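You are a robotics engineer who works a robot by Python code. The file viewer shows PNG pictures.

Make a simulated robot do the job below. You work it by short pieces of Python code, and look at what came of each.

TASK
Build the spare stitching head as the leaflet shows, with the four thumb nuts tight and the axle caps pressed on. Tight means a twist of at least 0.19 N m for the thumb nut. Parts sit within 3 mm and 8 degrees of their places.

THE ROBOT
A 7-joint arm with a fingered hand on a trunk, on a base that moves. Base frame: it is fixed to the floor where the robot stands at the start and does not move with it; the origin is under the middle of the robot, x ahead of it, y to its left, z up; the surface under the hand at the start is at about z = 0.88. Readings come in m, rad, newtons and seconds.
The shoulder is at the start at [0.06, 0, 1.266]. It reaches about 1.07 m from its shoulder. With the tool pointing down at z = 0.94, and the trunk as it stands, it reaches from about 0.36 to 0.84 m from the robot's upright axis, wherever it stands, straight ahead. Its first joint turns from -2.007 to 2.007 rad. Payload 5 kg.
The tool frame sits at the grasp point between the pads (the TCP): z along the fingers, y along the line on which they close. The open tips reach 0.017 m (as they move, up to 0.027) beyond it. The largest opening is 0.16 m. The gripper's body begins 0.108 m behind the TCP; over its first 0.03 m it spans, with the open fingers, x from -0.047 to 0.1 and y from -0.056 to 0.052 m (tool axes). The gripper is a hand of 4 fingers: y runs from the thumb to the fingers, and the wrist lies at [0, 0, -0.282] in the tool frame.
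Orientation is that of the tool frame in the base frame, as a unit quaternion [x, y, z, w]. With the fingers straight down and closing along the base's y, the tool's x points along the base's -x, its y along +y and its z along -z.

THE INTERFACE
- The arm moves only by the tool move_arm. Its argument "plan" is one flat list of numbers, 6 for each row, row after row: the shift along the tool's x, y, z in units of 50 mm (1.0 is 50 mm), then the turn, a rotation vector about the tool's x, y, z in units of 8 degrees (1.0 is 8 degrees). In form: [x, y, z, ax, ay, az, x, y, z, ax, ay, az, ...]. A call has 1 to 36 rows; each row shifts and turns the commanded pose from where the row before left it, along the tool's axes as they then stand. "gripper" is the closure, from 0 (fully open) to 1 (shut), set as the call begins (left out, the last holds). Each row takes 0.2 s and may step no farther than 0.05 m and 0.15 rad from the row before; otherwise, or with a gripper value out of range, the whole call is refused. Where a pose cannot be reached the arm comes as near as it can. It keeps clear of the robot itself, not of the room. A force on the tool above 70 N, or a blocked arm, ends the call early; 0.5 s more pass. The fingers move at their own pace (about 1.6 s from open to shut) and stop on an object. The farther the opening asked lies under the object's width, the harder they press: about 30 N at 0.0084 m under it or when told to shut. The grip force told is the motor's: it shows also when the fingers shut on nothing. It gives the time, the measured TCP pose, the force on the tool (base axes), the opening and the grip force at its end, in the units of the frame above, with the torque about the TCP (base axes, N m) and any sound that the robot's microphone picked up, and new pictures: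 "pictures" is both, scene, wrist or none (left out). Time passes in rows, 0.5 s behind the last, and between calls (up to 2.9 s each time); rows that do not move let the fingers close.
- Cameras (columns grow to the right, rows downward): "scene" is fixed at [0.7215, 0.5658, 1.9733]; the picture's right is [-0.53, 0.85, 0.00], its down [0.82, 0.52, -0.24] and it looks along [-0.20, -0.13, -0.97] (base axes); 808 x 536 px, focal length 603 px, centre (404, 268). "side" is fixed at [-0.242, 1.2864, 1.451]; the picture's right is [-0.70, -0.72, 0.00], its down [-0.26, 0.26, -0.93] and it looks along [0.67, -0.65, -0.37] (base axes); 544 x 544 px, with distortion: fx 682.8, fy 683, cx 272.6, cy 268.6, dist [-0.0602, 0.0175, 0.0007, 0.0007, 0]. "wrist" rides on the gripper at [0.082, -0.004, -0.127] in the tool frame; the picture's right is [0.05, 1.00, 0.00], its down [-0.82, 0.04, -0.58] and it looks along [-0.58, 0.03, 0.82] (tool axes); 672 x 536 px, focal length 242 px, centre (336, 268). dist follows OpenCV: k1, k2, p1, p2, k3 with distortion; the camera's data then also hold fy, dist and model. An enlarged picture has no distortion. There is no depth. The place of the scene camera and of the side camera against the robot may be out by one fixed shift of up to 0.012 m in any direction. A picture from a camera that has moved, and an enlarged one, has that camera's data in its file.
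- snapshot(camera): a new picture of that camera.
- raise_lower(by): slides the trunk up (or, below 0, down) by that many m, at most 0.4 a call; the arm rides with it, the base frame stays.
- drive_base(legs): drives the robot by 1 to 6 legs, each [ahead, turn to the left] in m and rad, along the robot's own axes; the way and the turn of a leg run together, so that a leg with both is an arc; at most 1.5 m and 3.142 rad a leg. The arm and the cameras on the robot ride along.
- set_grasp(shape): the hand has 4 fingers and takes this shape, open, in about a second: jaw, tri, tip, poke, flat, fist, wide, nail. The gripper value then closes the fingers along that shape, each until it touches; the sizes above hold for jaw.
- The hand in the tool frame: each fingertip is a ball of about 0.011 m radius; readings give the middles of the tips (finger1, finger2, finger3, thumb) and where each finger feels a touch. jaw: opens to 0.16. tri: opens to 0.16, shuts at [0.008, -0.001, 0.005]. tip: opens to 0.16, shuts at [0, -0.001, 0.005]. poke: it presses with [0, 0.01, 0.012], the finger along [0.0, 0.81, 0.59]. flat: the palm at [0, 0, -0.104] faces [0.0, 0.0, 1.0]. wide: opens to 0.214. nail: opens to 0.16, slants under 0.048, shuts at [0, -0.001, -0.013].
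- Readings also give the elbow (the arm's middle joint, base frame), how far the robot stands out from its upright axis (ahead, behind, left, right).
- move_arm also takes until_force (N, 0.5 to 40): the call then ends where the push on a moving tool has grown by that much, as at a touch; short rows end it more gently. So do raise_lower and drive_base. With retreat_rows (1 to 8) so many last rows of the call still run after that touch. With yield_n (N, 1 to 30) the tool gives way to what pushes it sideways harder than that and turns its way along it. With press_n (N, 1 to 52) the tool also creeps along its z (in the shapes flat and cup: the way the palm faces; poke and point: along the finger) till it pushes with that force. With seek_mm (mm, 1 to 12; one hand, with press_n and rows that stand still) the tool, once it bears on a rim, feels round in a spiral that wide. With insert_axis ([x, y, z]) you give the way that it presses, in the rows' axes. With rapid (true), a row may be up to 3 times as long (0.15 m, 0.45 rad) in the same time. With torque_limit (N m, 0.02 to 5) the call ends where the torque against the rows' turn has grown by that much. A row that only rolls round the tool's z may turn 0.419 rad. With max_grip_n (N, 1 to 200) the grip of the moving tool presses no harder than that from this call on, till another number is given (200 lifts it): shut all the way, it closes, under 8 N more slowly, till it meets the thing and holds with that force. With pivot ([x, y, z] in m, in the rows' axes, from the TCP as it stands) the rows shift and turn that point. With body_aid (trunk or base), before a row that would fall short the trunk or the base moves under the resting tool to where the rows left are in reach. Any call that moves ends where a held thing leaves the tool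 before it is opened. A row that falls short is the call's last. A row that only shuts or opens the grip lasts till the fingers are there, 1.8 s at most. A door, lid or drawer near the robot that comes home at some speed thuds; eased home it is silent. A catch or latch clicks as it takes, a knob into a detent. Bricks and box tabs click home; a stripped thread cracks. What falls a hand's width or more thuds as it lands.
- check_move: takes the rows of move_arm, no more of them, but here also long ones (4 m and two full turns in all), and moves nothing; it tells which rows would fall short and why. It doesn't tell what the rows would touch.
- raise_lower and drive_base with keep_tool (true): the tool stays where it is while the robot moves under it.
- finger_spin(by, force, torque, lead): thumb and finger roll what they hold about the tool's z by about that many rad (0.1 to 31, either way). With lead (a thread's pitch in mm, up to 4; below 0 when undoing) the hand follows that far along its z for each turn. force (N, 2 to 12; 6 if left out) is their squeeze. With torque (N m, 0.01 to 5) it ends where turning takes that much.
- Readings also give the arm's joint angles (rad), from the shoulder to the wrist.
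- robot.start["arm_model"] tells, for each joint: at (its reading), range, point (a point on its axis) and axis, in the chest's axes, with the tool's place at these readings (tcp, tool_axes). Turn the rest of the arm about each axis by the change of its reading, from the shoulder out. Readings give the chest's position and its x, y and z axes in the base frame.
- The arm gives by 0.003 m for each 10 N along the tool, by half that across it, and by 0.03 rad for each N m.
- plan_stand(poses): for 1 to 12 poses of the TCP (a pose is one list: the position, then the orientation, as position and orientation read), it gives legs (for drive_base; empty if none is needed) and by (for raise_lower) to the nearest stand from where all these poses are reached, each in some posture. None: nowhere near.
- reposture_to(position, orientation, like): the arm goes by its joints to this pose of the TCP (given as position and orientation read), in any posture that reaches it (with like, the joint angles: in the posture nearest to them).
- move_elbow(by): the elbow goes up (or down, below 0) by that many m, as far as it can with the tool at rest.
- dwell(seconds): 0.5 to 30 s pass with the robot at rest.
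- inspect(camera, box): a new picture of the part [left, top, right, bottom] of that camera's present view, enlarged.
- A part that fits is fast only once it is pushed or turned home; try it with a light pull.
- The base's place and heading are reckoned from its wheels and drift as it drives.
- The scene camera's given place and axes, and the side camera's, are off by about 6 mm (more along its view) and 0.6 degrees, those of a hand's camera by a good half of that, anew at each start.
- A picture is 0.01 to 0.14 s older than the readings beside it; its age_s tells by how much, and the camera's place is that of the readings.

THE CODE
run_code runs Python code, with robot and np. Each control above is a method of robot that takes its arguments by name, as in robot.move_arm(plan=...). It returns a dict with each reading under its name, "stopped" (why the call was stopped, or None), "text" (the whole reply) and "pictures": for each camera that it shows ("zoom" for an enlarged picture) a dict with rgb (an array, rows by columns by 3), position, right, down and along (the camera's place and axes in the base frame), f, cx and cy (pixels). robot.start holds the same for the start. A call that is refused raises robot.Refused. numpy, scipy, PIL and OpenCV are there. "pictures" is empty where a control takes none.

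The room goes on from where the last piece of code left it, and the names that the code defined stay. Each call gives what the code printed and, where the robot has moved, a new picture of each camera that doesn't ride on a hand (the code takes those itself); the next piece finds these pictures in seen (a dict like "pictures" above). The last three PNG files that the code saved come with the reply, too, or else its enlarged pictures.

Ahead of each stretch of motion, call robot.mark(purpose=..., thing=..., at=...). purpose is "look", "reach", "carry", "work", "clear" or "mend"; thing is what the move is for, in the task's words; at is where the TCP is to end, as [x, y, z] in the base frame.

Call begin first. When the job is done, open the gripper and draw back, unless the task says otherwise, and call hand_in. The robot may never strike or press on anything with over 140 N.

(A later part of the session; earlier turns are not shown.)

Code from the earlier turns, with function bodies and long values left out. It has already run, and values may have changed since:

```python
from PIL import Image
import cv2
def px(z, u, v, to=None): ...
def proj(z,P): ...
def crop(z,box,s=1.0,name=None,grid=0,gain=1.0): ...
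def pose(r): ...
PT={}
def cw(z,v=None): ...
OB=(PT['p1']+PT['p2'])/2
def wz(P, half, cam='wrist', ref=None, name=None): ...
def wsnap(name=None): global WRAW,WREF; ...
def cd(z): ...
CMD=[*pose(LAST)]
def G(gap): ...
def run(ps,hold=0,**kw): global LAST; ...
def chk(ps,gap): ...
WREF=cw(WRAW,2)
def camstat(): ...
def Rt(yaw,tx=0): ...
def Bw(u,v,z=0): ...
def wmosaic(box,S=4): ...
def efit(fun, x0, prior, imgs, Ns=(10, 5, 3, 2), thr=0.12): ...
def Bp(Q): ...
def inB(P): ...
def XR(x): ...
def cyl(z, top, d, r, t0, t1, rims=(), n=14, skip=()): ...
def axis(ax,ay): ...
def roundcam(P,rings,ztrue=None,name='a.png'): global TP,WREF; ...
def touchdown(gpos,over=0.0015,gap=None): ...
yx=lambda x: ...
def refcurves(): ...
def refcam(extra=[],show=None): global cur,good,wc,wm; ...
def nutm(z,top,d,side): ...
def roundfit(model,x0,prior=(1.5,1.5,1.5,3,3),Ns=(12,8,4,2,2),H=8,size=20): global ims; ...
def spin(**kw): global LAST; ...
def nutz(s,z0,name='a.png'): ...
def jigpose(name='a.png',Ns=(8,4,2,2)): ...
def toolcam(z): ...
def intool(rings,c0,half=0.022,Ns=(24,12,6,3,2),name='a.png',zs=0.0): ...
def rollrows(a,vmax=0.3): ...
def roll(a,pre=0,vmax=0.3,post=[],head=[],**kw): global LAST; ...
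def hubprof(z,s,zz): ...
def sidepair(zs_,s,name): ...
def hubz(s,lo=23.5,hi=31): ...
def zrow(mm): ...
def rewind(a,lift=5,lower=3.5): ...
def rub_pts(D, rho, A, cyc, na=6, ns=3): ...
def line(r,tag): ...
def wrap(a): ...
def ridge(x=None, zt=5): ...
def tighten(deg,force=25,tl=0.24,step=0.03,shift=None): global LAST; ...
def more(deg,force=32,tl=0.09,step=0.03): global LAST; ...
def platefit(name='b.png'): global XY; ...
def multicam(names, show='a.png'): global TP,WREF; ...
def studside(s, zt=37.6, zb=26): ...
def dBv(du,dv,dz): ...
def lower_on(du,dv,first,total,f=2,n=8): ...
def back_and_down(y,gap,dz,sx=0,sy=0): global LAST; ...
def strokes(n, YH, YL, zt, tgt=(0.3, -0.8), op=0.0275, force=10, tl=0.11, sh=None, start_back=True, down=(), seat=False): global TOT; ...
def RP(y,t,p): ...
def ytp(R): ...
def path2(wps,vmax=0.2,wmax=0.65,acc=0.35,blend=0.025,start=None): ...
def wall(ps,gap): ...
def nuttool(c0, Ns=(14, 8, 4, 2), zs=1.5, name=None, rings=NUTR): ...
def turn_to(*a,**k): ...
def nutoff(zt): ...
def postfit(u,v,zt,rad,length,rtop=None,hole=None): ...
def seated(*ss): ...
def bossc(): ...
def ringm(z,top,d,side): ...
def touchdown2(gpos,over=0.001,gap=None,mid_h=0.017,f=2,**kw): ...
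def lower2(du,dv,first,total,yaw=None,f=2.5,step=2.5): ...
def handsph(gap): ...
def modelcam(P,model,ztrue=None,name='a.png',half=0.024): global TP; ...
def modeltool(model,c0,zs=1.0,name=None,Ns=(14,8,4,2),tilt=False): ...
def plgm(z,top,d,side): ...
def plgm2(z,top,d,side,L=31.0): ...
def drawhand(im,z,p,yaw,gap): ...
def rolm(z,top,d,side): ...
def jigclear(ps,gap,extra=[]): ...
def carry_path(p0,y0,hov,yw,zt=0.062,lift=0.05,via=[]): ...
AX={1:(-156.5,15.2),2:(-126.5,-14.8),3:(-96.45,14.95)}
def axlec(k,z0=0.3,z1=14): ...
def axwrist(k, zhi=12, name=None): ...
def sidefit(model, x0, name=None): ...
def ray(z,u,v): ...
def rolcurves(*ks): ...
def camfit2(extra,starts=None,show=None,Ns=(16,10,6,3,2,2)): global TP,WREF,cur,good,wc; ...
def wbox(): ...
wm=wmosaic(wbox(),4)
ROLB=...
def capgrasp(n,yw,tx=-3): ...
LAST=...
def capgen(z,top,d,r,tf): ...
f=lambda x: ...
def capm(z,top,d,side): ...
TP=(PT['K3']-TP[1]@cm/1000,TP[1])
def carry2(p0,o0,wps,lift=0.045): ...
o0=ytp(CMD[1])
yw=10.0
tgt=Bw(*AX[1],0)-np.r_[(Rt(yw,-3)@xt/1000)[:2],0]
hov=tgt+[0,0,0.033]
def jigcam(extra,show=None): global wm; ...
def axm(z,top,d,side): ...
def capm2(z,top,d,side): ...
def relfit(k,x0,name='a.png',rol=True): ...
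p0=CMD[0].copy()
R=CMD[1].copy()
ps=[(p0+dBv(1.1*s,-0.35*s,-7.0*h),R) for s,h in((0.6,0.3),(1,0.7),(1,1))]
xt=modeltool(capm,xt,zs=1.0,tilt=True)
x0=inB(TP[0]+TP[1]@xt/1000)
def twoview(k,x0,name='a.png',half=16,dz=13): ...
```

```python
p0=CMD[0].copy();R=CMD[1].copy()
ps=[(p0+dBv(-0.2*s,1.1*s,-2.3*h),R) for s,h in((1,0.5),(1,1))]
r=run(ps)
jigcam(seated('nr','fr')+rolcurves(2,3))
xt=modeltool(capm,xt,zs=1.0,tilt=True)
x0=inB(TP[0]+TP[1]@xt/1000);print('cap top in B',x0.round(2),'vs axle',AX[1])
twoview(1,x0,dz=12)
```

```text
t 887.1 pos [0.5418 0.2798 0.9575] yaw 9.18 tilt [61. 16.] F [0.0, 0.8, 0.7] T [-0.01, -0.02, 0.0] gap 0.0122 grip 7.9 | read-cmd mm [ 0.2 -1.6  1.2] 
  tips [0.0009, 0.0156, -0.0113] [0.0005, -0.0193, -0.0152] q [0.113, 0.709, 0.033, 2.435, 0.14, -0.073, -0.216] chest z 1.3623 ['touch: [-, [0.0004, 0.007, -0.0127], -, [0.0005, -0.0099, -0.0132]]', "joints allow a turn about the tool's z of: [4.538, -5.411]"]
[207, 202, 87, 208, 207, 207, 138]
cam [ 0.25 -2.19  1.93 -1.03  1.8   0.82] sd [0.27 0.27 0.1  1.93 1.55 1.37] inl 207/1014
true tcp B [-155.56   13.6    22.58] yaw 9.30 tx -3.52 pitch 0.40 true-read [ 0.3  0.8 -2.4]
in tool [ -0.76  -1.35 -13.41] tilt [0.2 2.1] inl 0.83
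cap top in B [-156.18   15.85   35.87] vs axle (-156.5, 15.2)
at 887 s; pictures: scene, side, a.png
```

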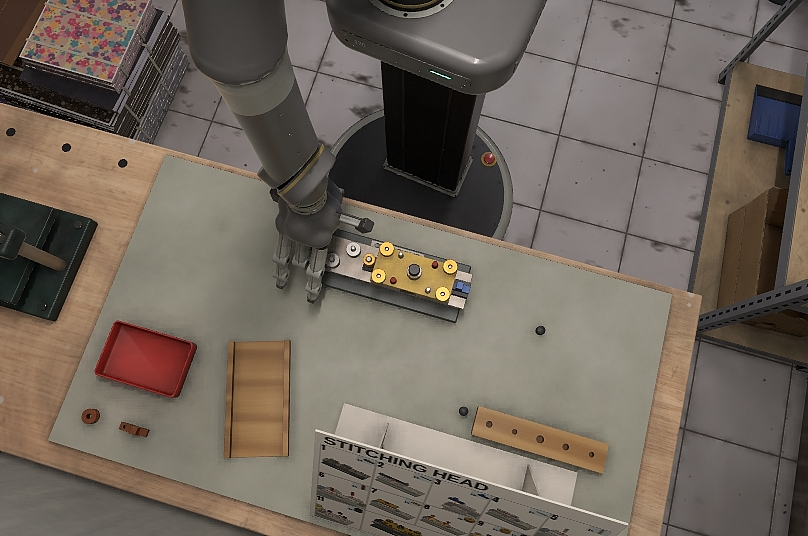

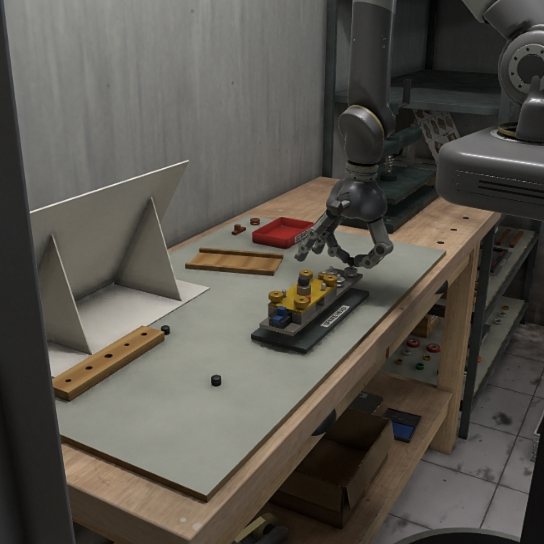

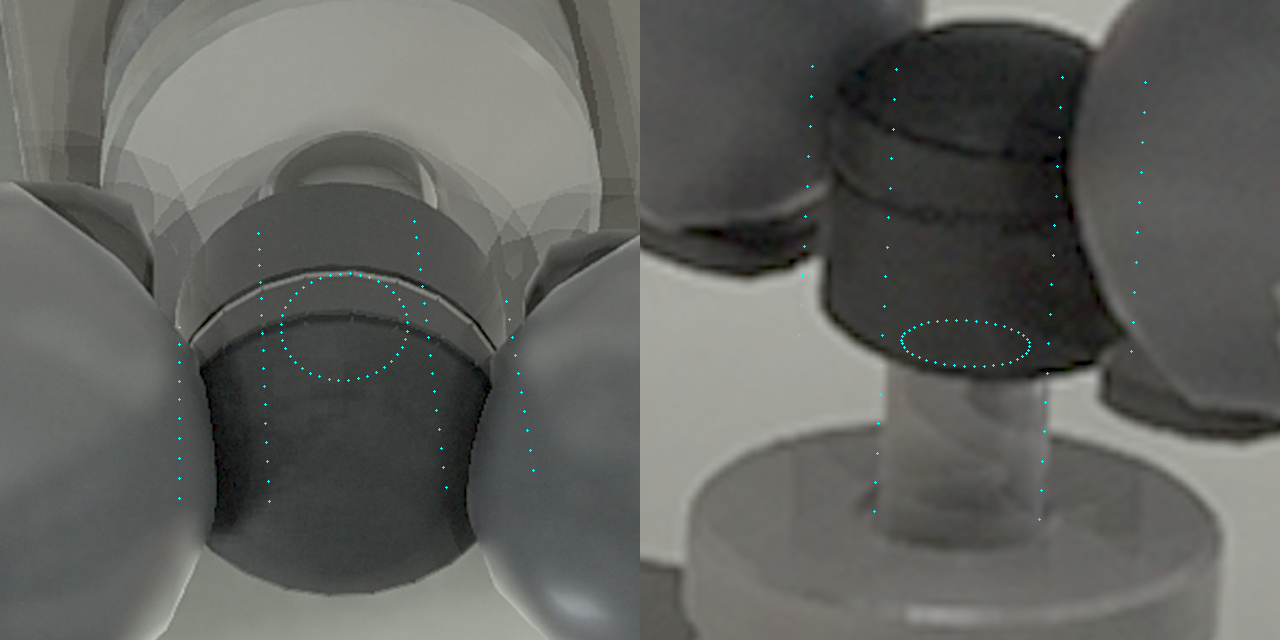

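```python
p0=CMD[0].copy();R=CMD[1].copy()
ps=[(p0+dBv(0.15,-0.5,-0.5),R)]+[(p0+dBv(0.15,-0.5,-0.5-1.2*k),R) for k in range(1,10)]
z0=pose(LAST)[0][2]
r=run(ps,until_force=4);print('down',(z0-pose(r)[0][2])*1000)
jigcam(seated('nr','fr')+rolcurves(2,3))
xt=modeltool(capm,xt,zs=1.0,tilt=True,name='b.png')
x0=inB(TP[0]+TP[1]@xt/1000);print('cap top in B',x0.round(2),'vs axle',AX[1])
twoview(1,x0,dz=10)
```

```text
t 889.4 pos [0.5424 0.2802 0.9493] yaw 9.18 tilt [61. 16.] F [1.0, 0.0, 1.4] T [-0.02, 0.05, -0.01] gap 0.0075 grip 3.3 | read-cmd mm [ 0.4 -1.5  4.3] 
  tips [-0.0001, 0.013, -0.0111] [0.001, -0.0179, -0.0138] q [0.117, 0.733, 0.035, 2.424, 0.141, -0.091, -0.213] chest z 1.3623 ['touch: [-, [0.0003, 0.0057, -0.0062], -, [0.0003, -0.009, -0.0045]]', "joints allow a turn about the tool's z of: [4.538, -5.411]", "stopped in row 9: the force on the tool changed by as much as was asked; the commanded pose now lies on the row's line, as far along as the tool got"]
STOPPED: stopped in row 9: the force on the tool changed by as much as was asked; the commanded pose now lies on the row's line, as far along as the tool got
down 8.199999999999985
[211, 161, 197, 196, 155, 216, 220]
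cam [-0.38 -0.39  1.58 -2.11 -2.6  -3.53] sd [0.24 0.26 0.11 1.92 1.41 1.28] inl 216/1014
true tcp B [-155.75   13.14   15.55] yaw 9.23 tx -3.88 pitch 0.59 true-read [ 0.2  0.4 -1.2]
in tool [ -0.97  -1.14 -12.91] tilt [-0.7  0.4] inl 0.69
cap top in B [-156.64   15.25   28.34] vs axle (-156.5, 15.2)
at 889 s; pictures: scene, side, b.png, a.png
```

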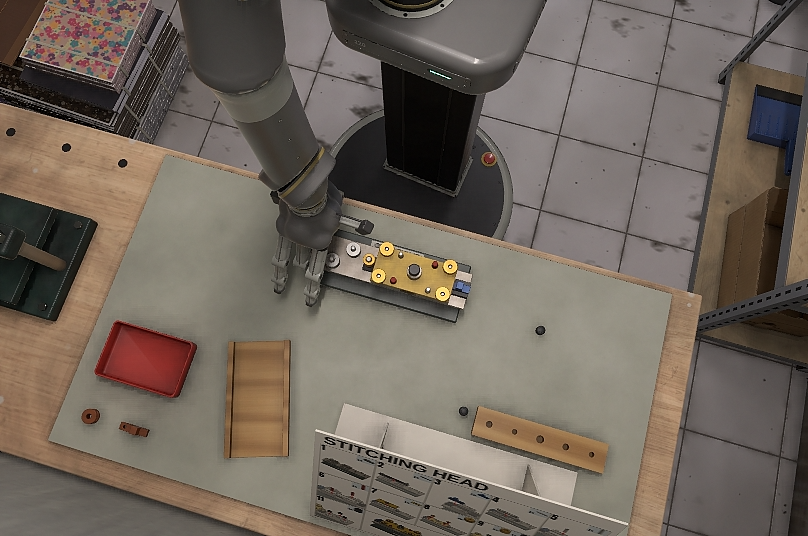

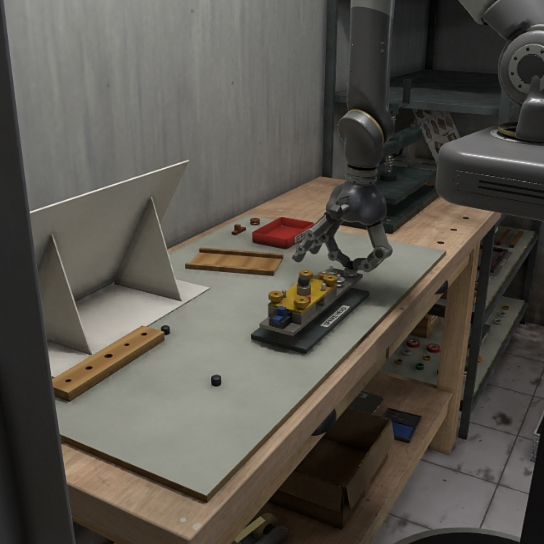

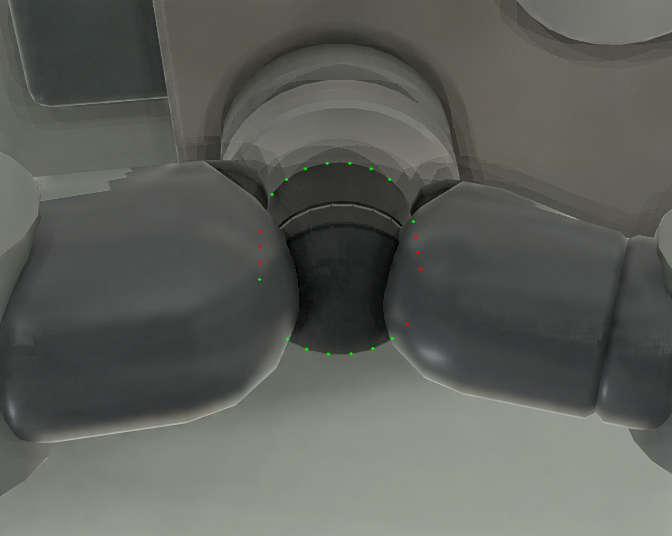

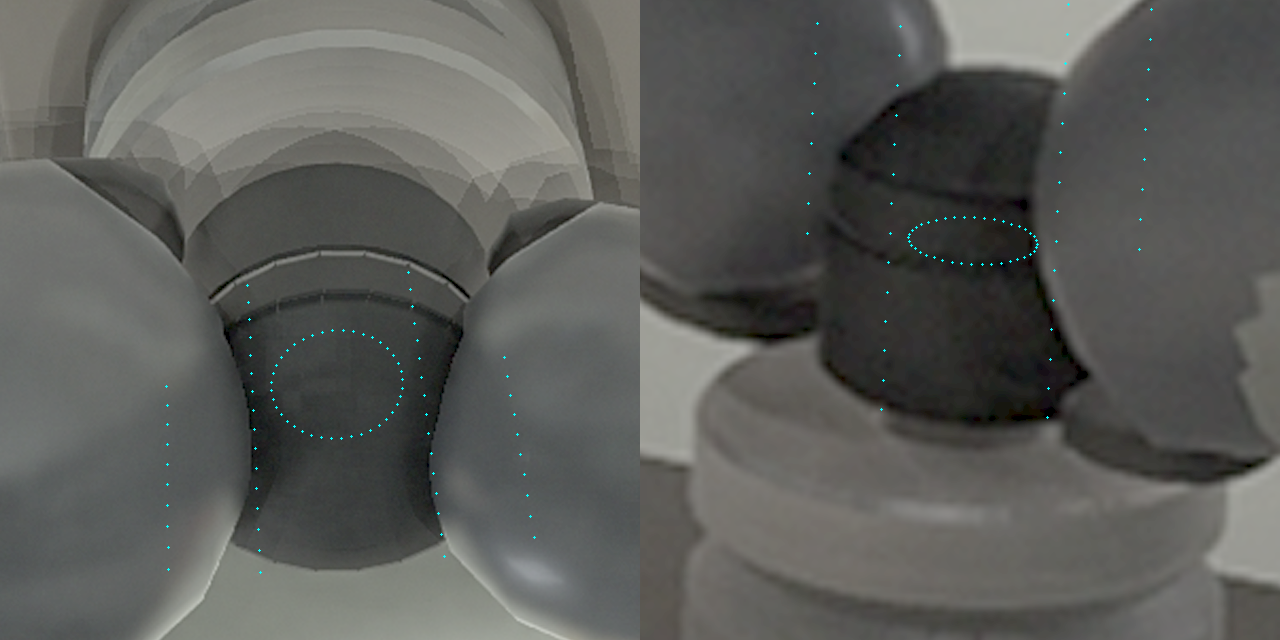

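```python
robot.mark(purpose='work',thing='first axle cap',at=[float(x) for x in CMD[0]-[0,0,0.002]])
dn=[float(x) for x in CMD[1].T@np.array([0,0,-1.])]
r=run([],hold=7,gripper=1.0,max_grip_n=20,press_n=15,insert_axis=dn)
print(r['text'])
def capheight(k,name='c.png'):
    # height of the cap's lower edge over the jig, by the side camera
    P=Bw(*AX[k],20);z=cd(wz(P,0.012,'side'));c=proj(z,P);h=17/1000*z['f']/((P-z['position'])@z['along'])
    zz=crop(z,[c[0]-h,c[1]-h,c[0]+h,c[1]+h],330/h);im=(255*(zz['rgb']/255.)**0.5).astype(np.uint8)
    for zb,col in((14,(255,0,0)),(15,(255,255,0)),(16,(0,255,0)),(17,(0,255,255))):
        for uv in cyl(z,Bw(*AX[k],zb),axis(0,0),0,0,0,[(0,7.9,'nearm'),(-11.8,7.9,'nearm')]):
            for q in uv: q=px(z,*q,zz);cv2.circle(im,(int(q[0]),int(q[1])),1,col,-1)
    for uv in cyl(z,Bw(*AX[k],13.9),axis(0,0),0,0,0,[(0,12.4,'near')]):
        for q in uv: q=px(z,*q,zz);cv2.circle(im,(int(q[0]),int(q[1])),1,(255,0,255),-1)
    if name: Image.fromarray(im).save(name)
    return im
capheight(1)
xt=modeltool(capm,xt,zs=1.5,tilt=True,name='b.png')
```

```text
t 891.6 pos [0.5411 0.2802 0.9485] yaw 9.34 tilt [64. 17.] F [0.9, 1.9, 15.1] T [0.01, 0.06, 0.01] gap 0.0076 grip 19.6 | read-cmd mm [-1.3  0.  -0.8] 
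  tips [-0.0004, 0.014, -0.0122] [0.0, -0.0172, -0.0152] q [0.117, 0.74, 0.035, 2.423, 0.143, -0.098, -0.211] chest z 1.3624 ['mean force: [1.41, 1.27, 14.99]', 'touch: [-, [-0.0002, 0.0057, -0.0027], -, [0.0007, -0.0091, -0.0037]]', "joints allow a turn about the tool's z of: [4.363, -5.411]", 'heard: snap']
STOPPED: None
clock: 891.6
position: [0.5411, 0.2802, 0.9485]
orientation: [0.647, 0.762, 0.027, 0.019]
ft_force: [0.9, 1.9, 15.1]
mean force: [1.41, 1.27, 14.99]
ft_torque: [0.01, 0.06, 0.01]
finger_gap: 0.0076
gripper_force: 19.6
shape: nail
fingertips: [[0.0298, 0.0953, 0.0046], [-0.0004, 0.014, -0.0122], [-0.0298, 0.0955, 0.0045], [0.0, -0.0172, -0.0152]]
touch: [-, [-0.0002, 0.0057, -0.0027], -, [0.0007, -0.0091, -0.0037]]
joint angles: [0.117, 0.74, 0.035, 2.423, 0.143, -0.098, -0.211]
elbow: [0.4951, 0.2655, 1.6208]
joints allow a turn about the tool's z of: [4.363, -5.411]
trunk travel left (down, up): [-0.973, 0.017]
robot x, y, heading: [0.1394, 0.2483, 0.14]
stands out: [0.508, 0.302, 0.345, 0.345]
chest position: [0.1425, 0.2494, 1.3624]
chest axes: [[0.9906, 0.137, 0.0004], [-0.137, 0.9906, -0.0002], [-0.0004, 0.0001, 1.0]]
heard: snap
in tool [ -1.29  -0.59 -13.37] tilt [ 0.5 -0.6] inl 0.74
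at 892 s; pictures: scene, side, c.png, b.png
```

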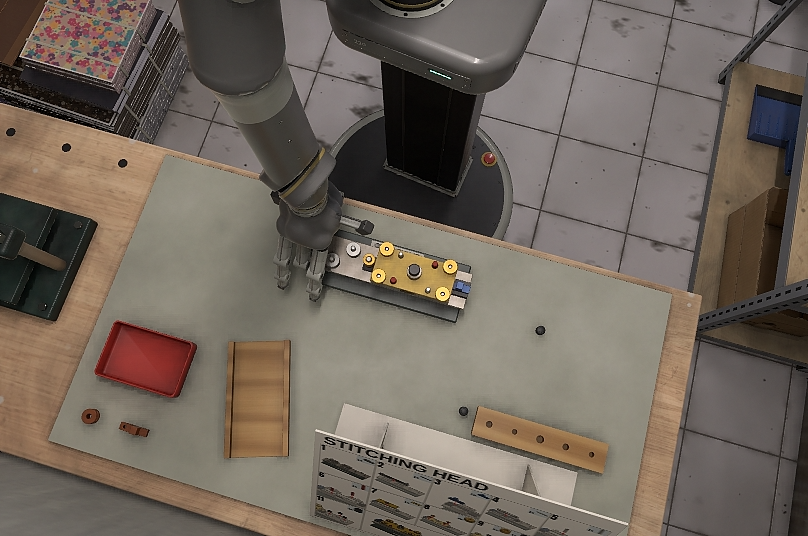

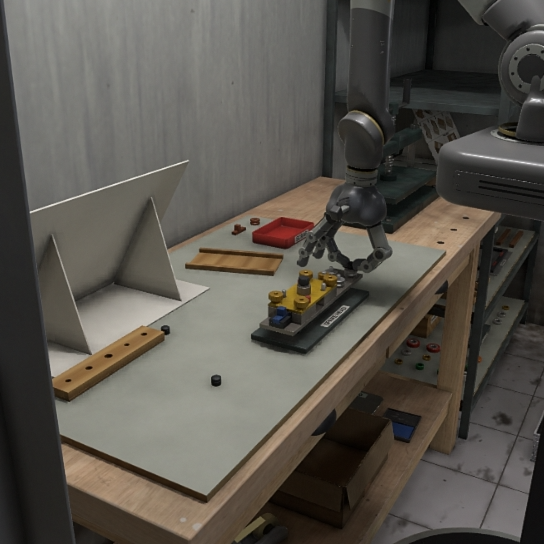

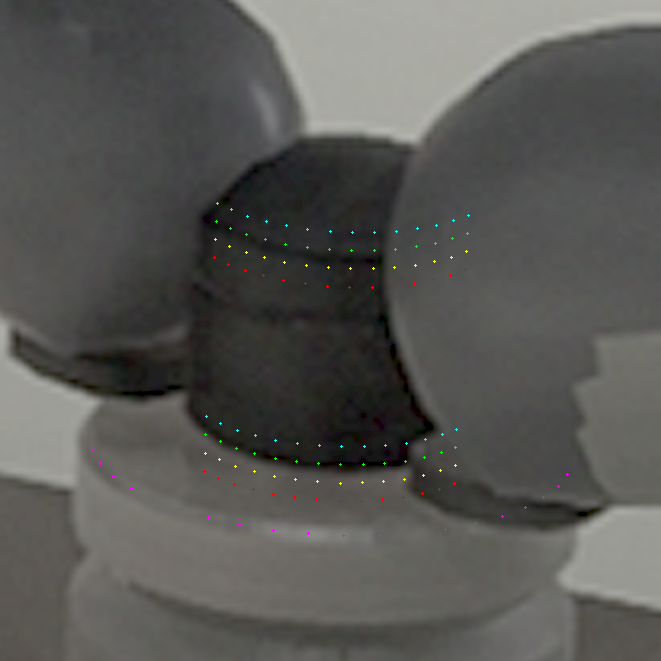

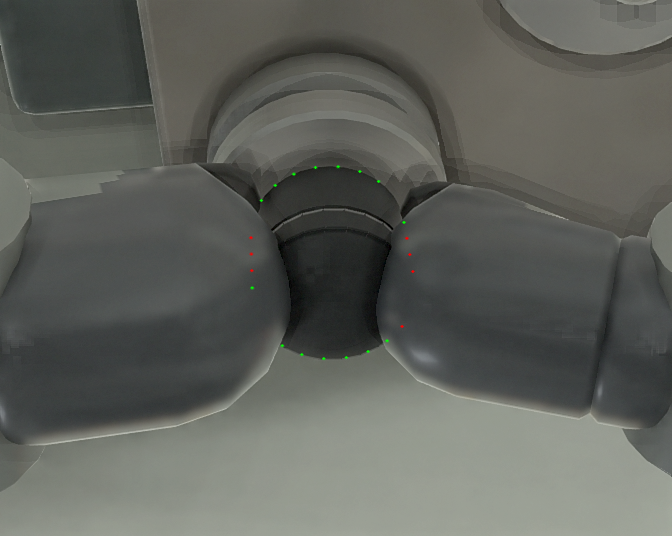

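```python
p0=CMD[0].copy();R=CMD[1].copy()
r=run([(p0+[0,0,h/1000],R) for h in(2.5,4.5,5.7,6.7)],hold=2,max_grip_n=10)
capheight(1)
```

```text
t 892.9 pos [0.5421 0.2801 0.9481] yaw 9.27 tilt [61. 16.] F [2.6, 0.9, -2.2] T [-0.04, 0.04, -0.01] gap 0.0066 grip 10.0 | read-cmd mm [ 1.  -0.1 -7.1] 
  tips [-0.0004, 0.013, -0.0124] [0.0, -0.0173, -0.0132] q [0.117, 0.737, 0.035, 2.423, 0.141, -0.093, -0.211] chest z 1.3623 ['mean force: [2.31, 1.36, -2.1]', 'touch: [-, [0.0, 0.0051, -0.0029], -, [-0.0003, -0.0091, -0.0026]]', "joints allow a turn about the tool's z of: [4.538, -5.411]"]
at 893 s; pictures: scene, side, c.png
```

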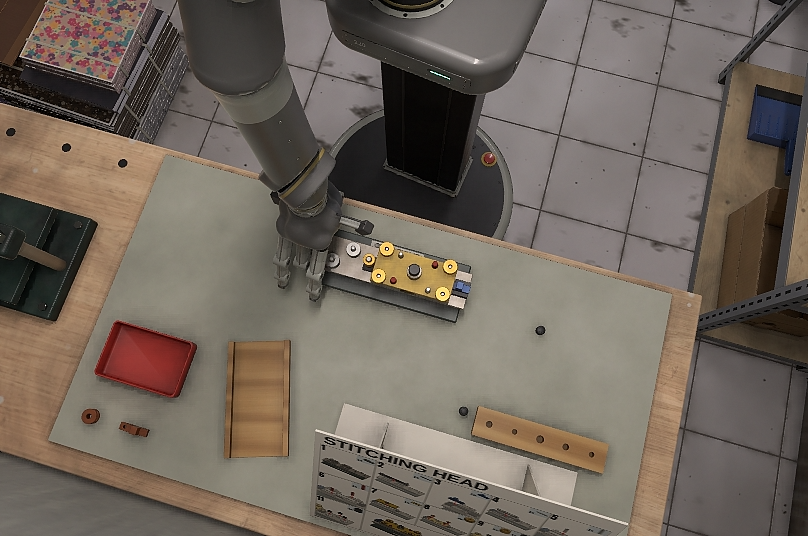

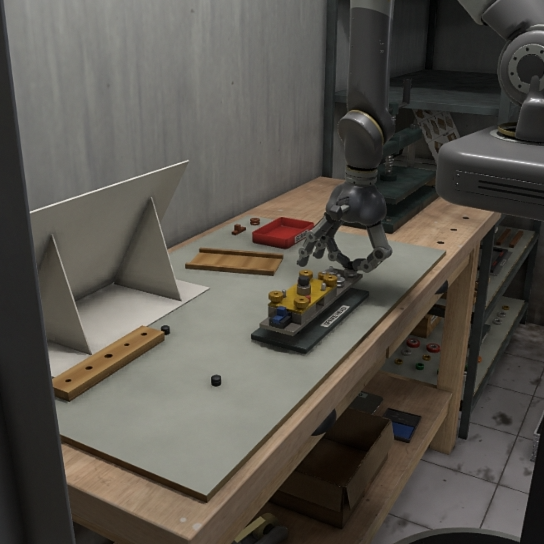

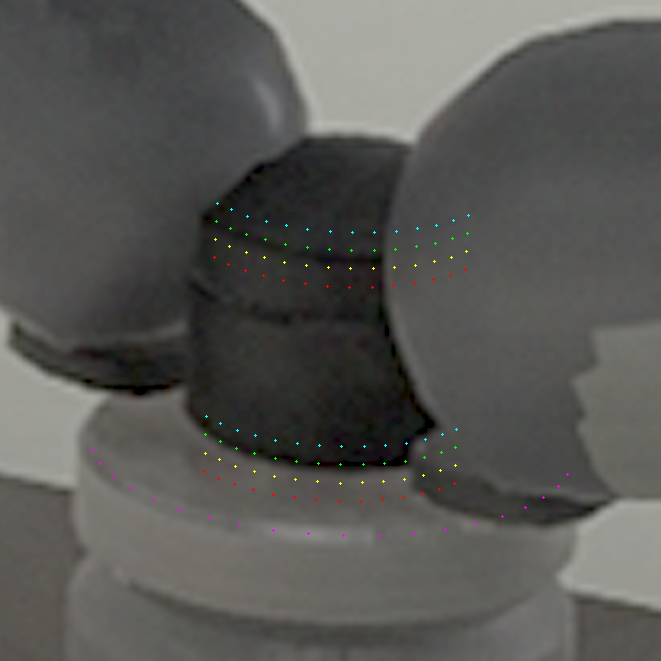

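```python
p0=CMD[0].copy();R=CMD[1].copy()
r=run([(p0+[0,0,0.0012],R)],hold=2)
ok=r['mean force'][2]<-2.5 if 'mean force' in r else True
print(r.get('mean force'),ok);capheight(1)
ywk=20.0;gK2=capgrasp('K2',ywk)
p0=pose(r)[0].copy();CMD[0]=p0.copy();o0=ytp(CMD[1]);zt=OB[2]+0.078
head=[(p0+[0,0,h/1000],CMD[1].copy()) for h in(0,4,12,24)]
ps=head+path2([(np.r_[p0[:2],zt],*o0),(np.r_[gK2[:2]+[0.008,-0.07],zt],ywk,-3),(gK2+[-0.004,-0.001,0.03],ywk,-3)],start=head[-1],blend=0.02,acc=0.45)
chk(ps,0.027);print('jig',jigclear(ps[3:],0.027))
```

```text
t 893.6 pos [0.5422 0.281  0.9497] yaw 9.27 tilt [61. 16.] F [3.2, 1.6, -5.0] T [0.0, 0.03, 0.01] gap 0.0062 grip 9.7 | read-cmd mm [ 1.1  0.8 -6.7] 
  tips [-0.0004, 0.013, -0.0124] [0.0, -0.0173, -0.0132] q [0.117, 0.733, 0.035, 2.424, 0.141, -0.089, -0.211] chest z 1.3633 ['mean force: [2.42, 1.91, -4.7]', 'touch: [-, [-0.0008, 0.0059, -0.0037], -, [0.0003, -0.0079, -0.0037]]', "joints allow a turn about the tool's z of: [4.538, -5.411]"]
[2.42, 1.91, -4.7] True
rows 19 leaflet clearance 0.115 every row is in reach
jig 24.4
at 894 s; pictures: scene, side, c.png
```

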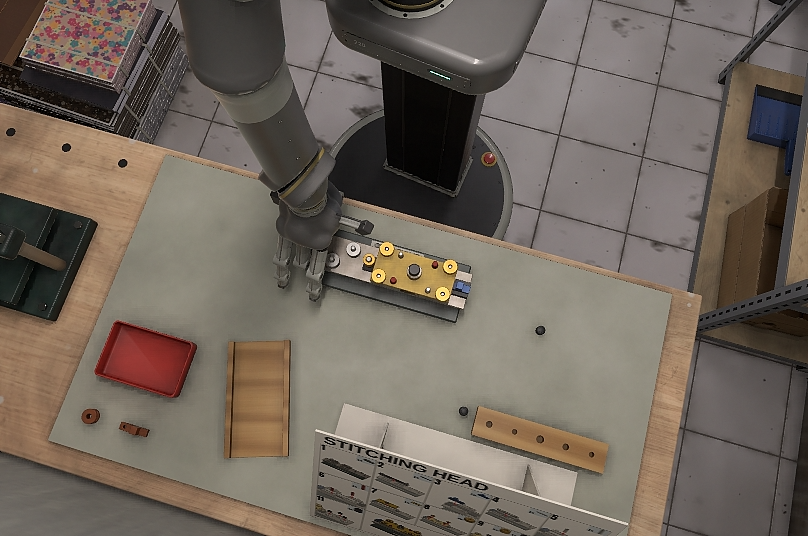

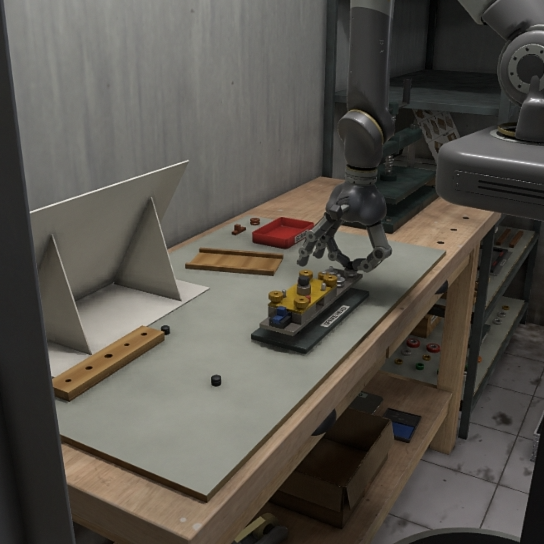

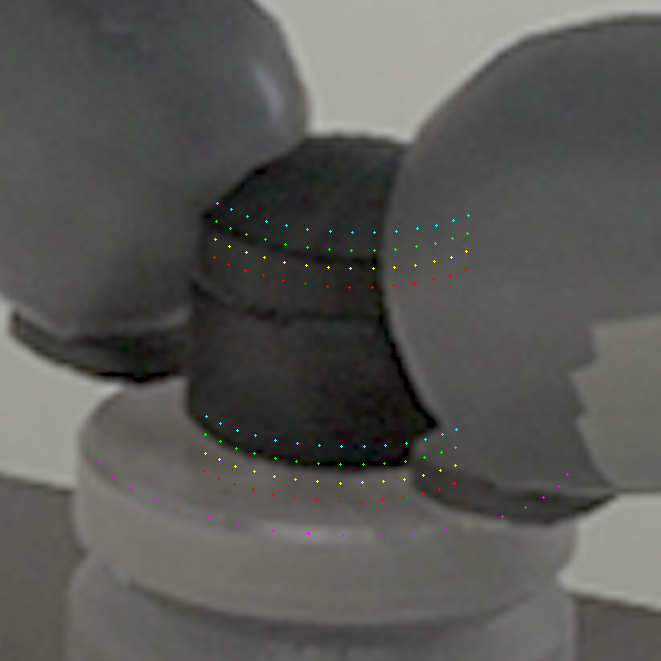

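```python
robot.mark(purpose='clear',thing='first axle cap',at=[float(x) for x in p0+[0,0,0.024]])
r=run(head,gripper=G(0.027),max_grip_n=10)
if not r['stopped']:
    robot.mark(purpose='reach',thing='second axle cap',at=[float(x) for x in gK2])
    r=run(ps[len(head):])
    modelcam(PT['K2'],capm,half=0.02)
    c0=TP[1].T@(PT['K2']-TP[0])*1000
    c=modeltool(capm,c0,zs=1.5,name='b.png')
    capheight(1)
```

```text
t 896.3 pos [0.5423 0.2798 0.9758] yaw 9.34 tilt [61. 16.] F [-0.1, 0.5, -0.8] T [0.01, -0.01, -0.01] gap 0.0264 grip 0.1 | read-cmd mm [ 0.1 -1.2  2.1] 
  tips [0.0006, 0.0245, -0.0108] [-0.0001, -0.0267, -0.0142] q [0.11, 0.651, 0.028, 2.452, 0.127, -0.028, -0.225] chest z 1.3625 ["joints allow a turn about the tool's z of: [4.538, -5.411]"]
t 899.8 pos [0.4708 0.6976 0.9243] yaw 18.96 tilt [58. 20.] F [0.0, -0.3, 0.6] T [-0.02, -0.01, 0.02] gap 0.0264 grip 0.0 | read-cmd mm [3.5 1.6 3.4] 
  tips [0.0006, 0.0245, -0.0108] [-0.0001, -0.0267, -0.0142] q [-1.061, 0.941, -0.182, 1.876, 0.258, 0.351, 0.346] chest z 1.3625 ["joints allow a turn about the tool's z of: [3.491, -4.363]"]
inl 0.86 tcp [0.4733 0.6967 0.9235] true-read [ 2.5 -0.9 -0.8] true-cmd [6.  0.8 2.6] part in tool [ 0.84 -5.14 19.54]
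in tool [ 0.99 -5.15 19.32] tilt [0. 0.] inl 0.76
at 900 s; pictures: scene, side, a.png, b.png, c.png
```

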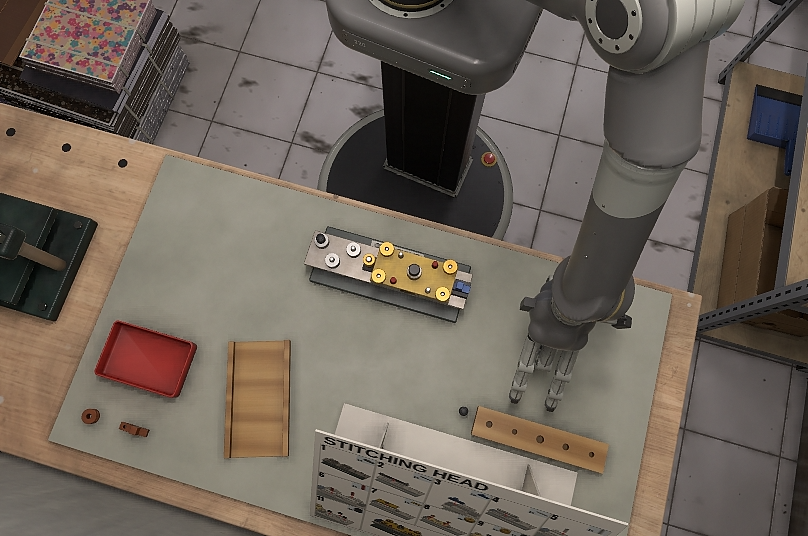

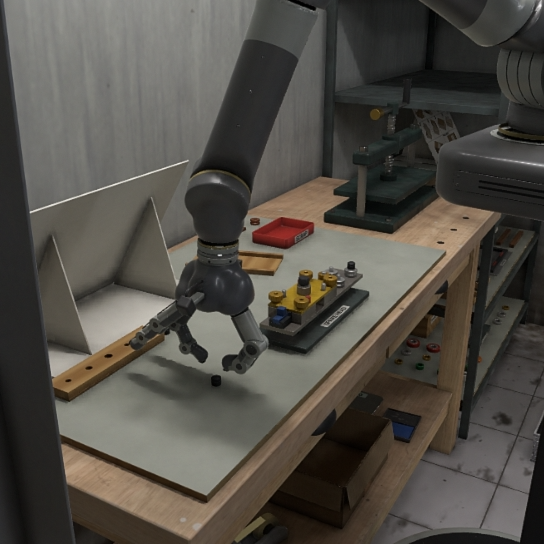

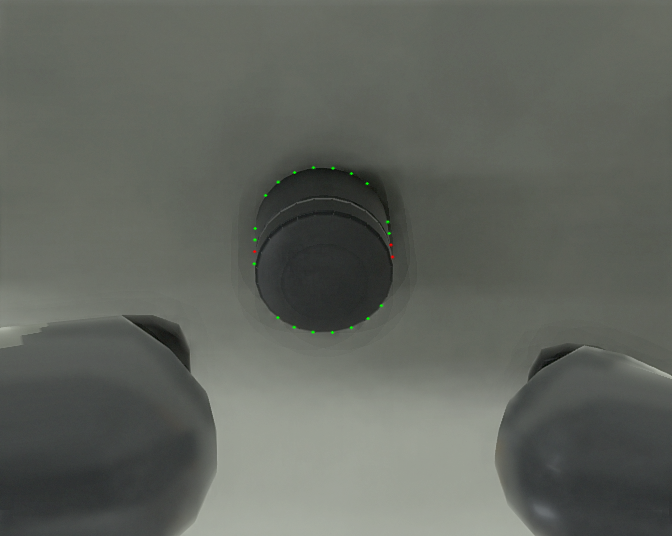

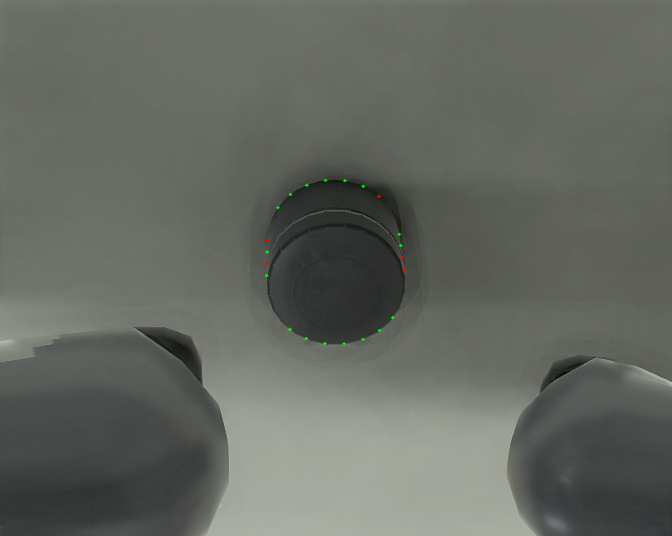

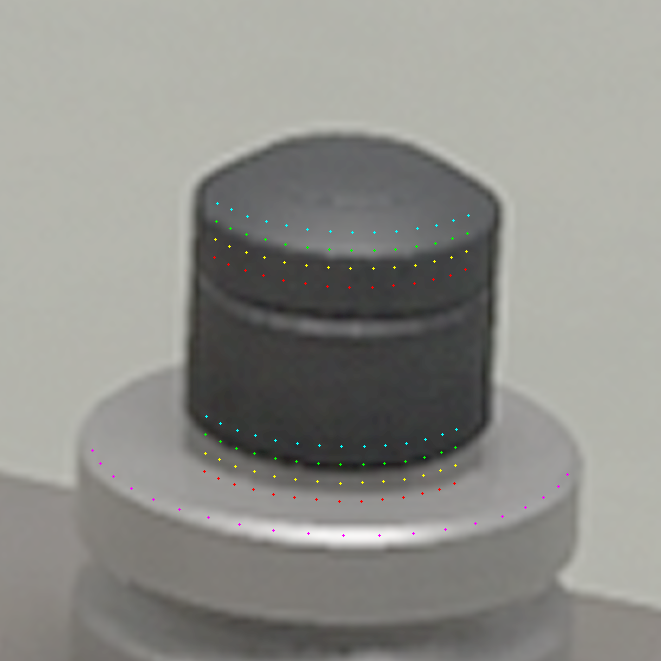

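```python
cm=0.5*(c+c0);TP=(PT['K2']-TP[1]@cm/1000,TP[1])
r=touchdown2(gK2,over=0.004,f=2.5,mid_h=0.019)
xt=modeltool(capm,[0,-1.4,-13.0],zs=0.7,name='a.png')
if abs(xt[0])<0.6:
    r=run([],hold=1,gripper=G(0.007),max_grip_n=8)
    if r['gripper_force']<4: r=run([],hold=1,gripper=G(0.007),max_grip_n=8)
    xt=modeltool(capm,xt,zs=0.7,name='b.png',tilt=True)
```

```text
t 902.4 pos [0.4701 0.6973 0.8925] yaw 18.96 tilt [58. 20.] F [-0.4, -0.9, -0.3] T [-0.02, 0.04, 0.02] gap 0.0267 grip 0.0 | read-cmd mm [-1.2  0.3  5.6] 
  tips [0.0006, 0.0245, -0.0108] [-0.0001, -0.0258, -0.0137] q [-1.045, 1.012, -0.157, 1.841, 0.278, 0.304, 0.353] chest z 1.3625 ['touch: [-, -, -, [-0.0002, -0.0273, -0.0009]]', "joints allow a turn about the tool's z of: [3.491, -4.538]", "stopped in row 11: the force on the tool changed by as much as was asked; the commanded pose now lies on the row's line, as far along as the tool got"]
STOPPED: stopped in row 11: the force on the tool changed by as much as was asked; the commanded pose now lies on the row's line, as far along as the tool got
in tool [  0.46  -1.8  -12.41] tilt [-0. -0.] inl 0.83
t 903.5 pos [0.4701 0.6974 0.8922] yaw 19.06 tilt [62. 22.] F [0.4, -0.5, 0.4] T [0.0, 0.01, 0.02] gap 0.0136 grip 8.7 | read-cmd mm [ 0.   0.1 -0.3] 
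  tips [0.0003, 0.0153, -0.0129] [0.0005, -0.0204, -0.0151] q [-1.045, 1.012, -0.159, 1.841, 0.279, 0.302, 0.354] chest z 1.3625 ['mean force: [-0.08, 0.11, 0.58]', 'touch: [-, [-0.0002, 0.0063, -0.0131], -, [-0.0009, -0.0101, -0.0127]]', "joints allow a turn about the tool's z of: [3.491, -4.538]"]
in tool [ -0.54  -1.64 -12.67] tilt [0.2 1.9] inl 0.79
at 903 s; pictures: scene, side, a.png, b.png
```

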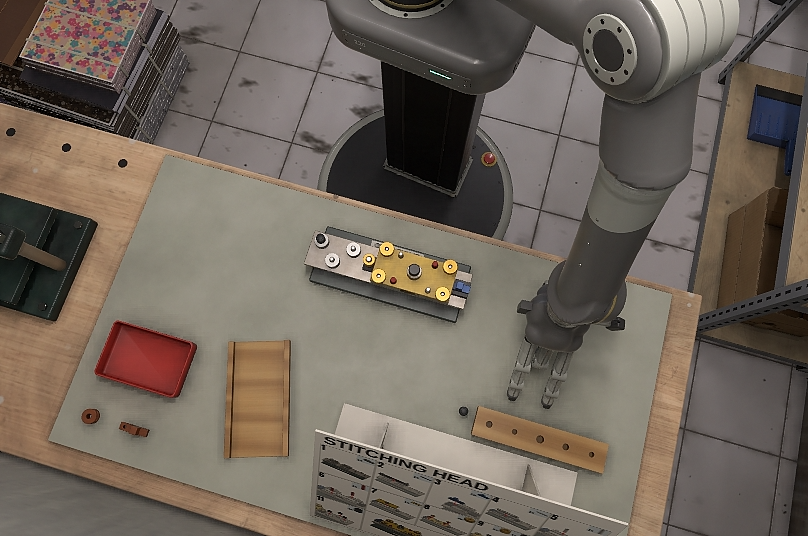

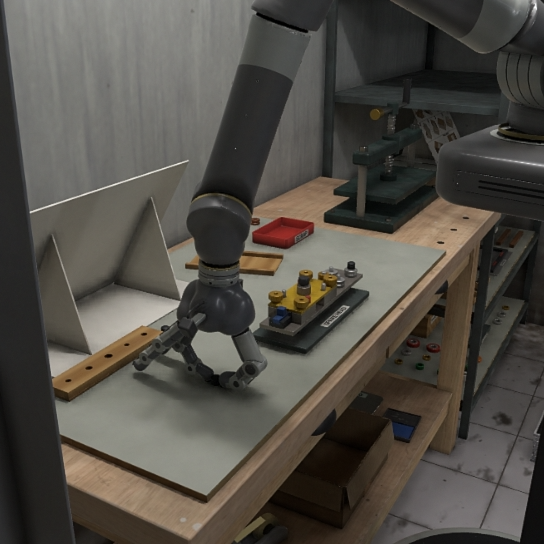

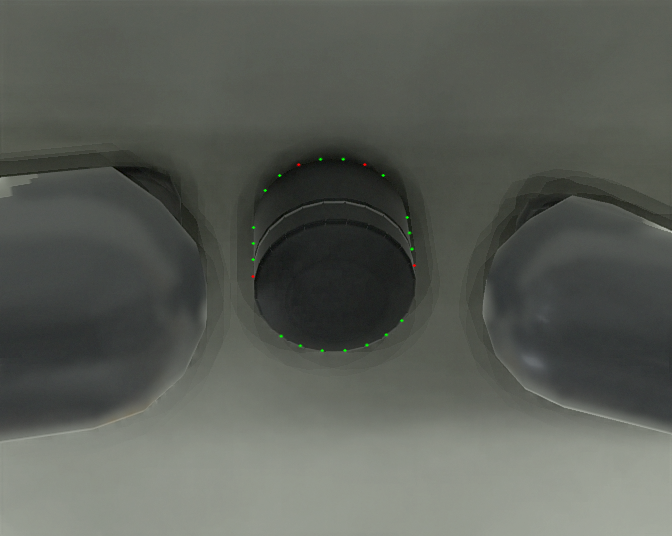

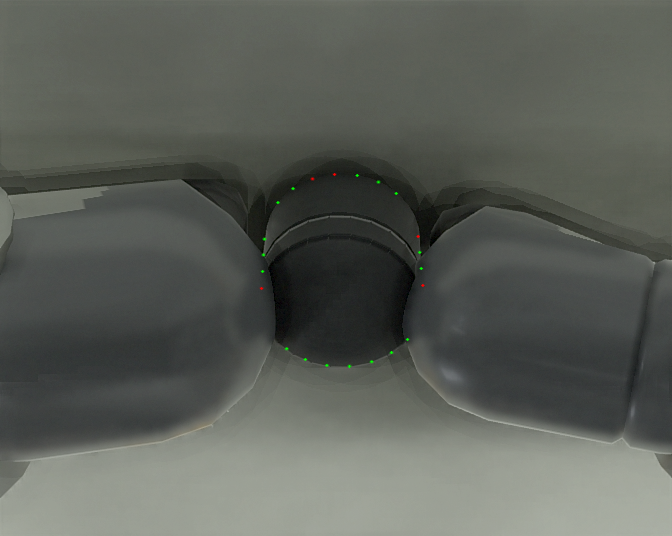

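```python
p0=CMD[0].copy();o0=ytp(CMD[1]);yw=20.0
tgt=Bw(*AX[3],0)-np.r_[(Rt(yw,-3)@xt/1000)[:2],0]
hov=tgt+[0.005,0.0028,0.035]
ps=carry2(p0,o0,[(np.r_[p0[:2]+[0.008,-0.05],OB[2]+0.078],yw,-3),(np.r_[hov[:2],OB[2]+0.078],yw,-3),(hov,yw,-3)],lift=0.06)
chk(ps,0.014);print('jig',jigclear(ps,0.014,extra=ROLB))
robot.mark(purpose='carry',thing='second axle cap',at=[float(x) for x in tgt+[0,0,0.015]])
r=run(ps)
def wbox():
    uv=proj(WREF,Bp(np.array([[u,v,z] for u in(40,-175) for v in(-42,42) for z in(0,24)])))
    return [int(max(0,uv[:,0].min()-10)),int(max(0,uv[:,1].min()-10)),int(min(672,uv[:,0].max()+10)),int(min(420,uv[:,1].max()+10))]
jigcam(seated('nr','fr'),show='b.png')
xt=modeltool(capm,xt,zs=1.0,tilt=True)
x0=inB(TP[0]+TP[1]@xt/1000);print('cap top in B',x0.round(2),'vs axle',AX[3])
sidefit(capm,x0,name='c.png');twoview(3,x0,dz=16,half=19)
```

```text
rows 21 leaflet clearance 0.106 every row is in reach
jig 11.2
t 908.3 pos [0.5276 0.3414 0.966 ] yaw 19.06 tilt [54. 21.] F [-0.3, 0.7, -0.6] T [0.01, 0.02, 0.02] gap 0.0111 grip 8.3 | read-cmd mm [-4.7 -0.  -1.6] 
  tips [-0.0001, 0.0142, -0.0119] [-0.0006, -0.0201, -0.0137] q [-0.087, 0.675, 0.017, 2.454, 0.093, -0.052, -0.161] chest z 1.3625 ['touch: [-, [-0.0002, 0.0068, -0.0116], -, [-0.0003, -0.0094, -0.0127]]', "joints allow a turn about the tool's z of: [4.538, -5.411]"]
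[312, 288, 294, 307, 288, 312, 310]
cam [ 0.94 -2.86  1.94  3.14 -3.67 -8.16] sd [0.19 0.13 0.09 0.88 1.35 0.85] inl 315/794
true tcp B [-94.45  12.36  31.52] yaw 18.88 tx -3.81 pitch -0.06 true-read [-0.3 -1.5 -1.9]
in tool [ -0.27  -1.6  -12.64] tilt [0.2 2. ] inl 0.86
cap top in B [-94.86  14.78  44.02] vs axle (-96.45, 14.95)
side only: right -0.75 up 2.34 inl 0.57 right dir in B [-0.5   0.87  0.  ]
at 908 s; pictures: scene, side, b.png, c.png, a.png
```

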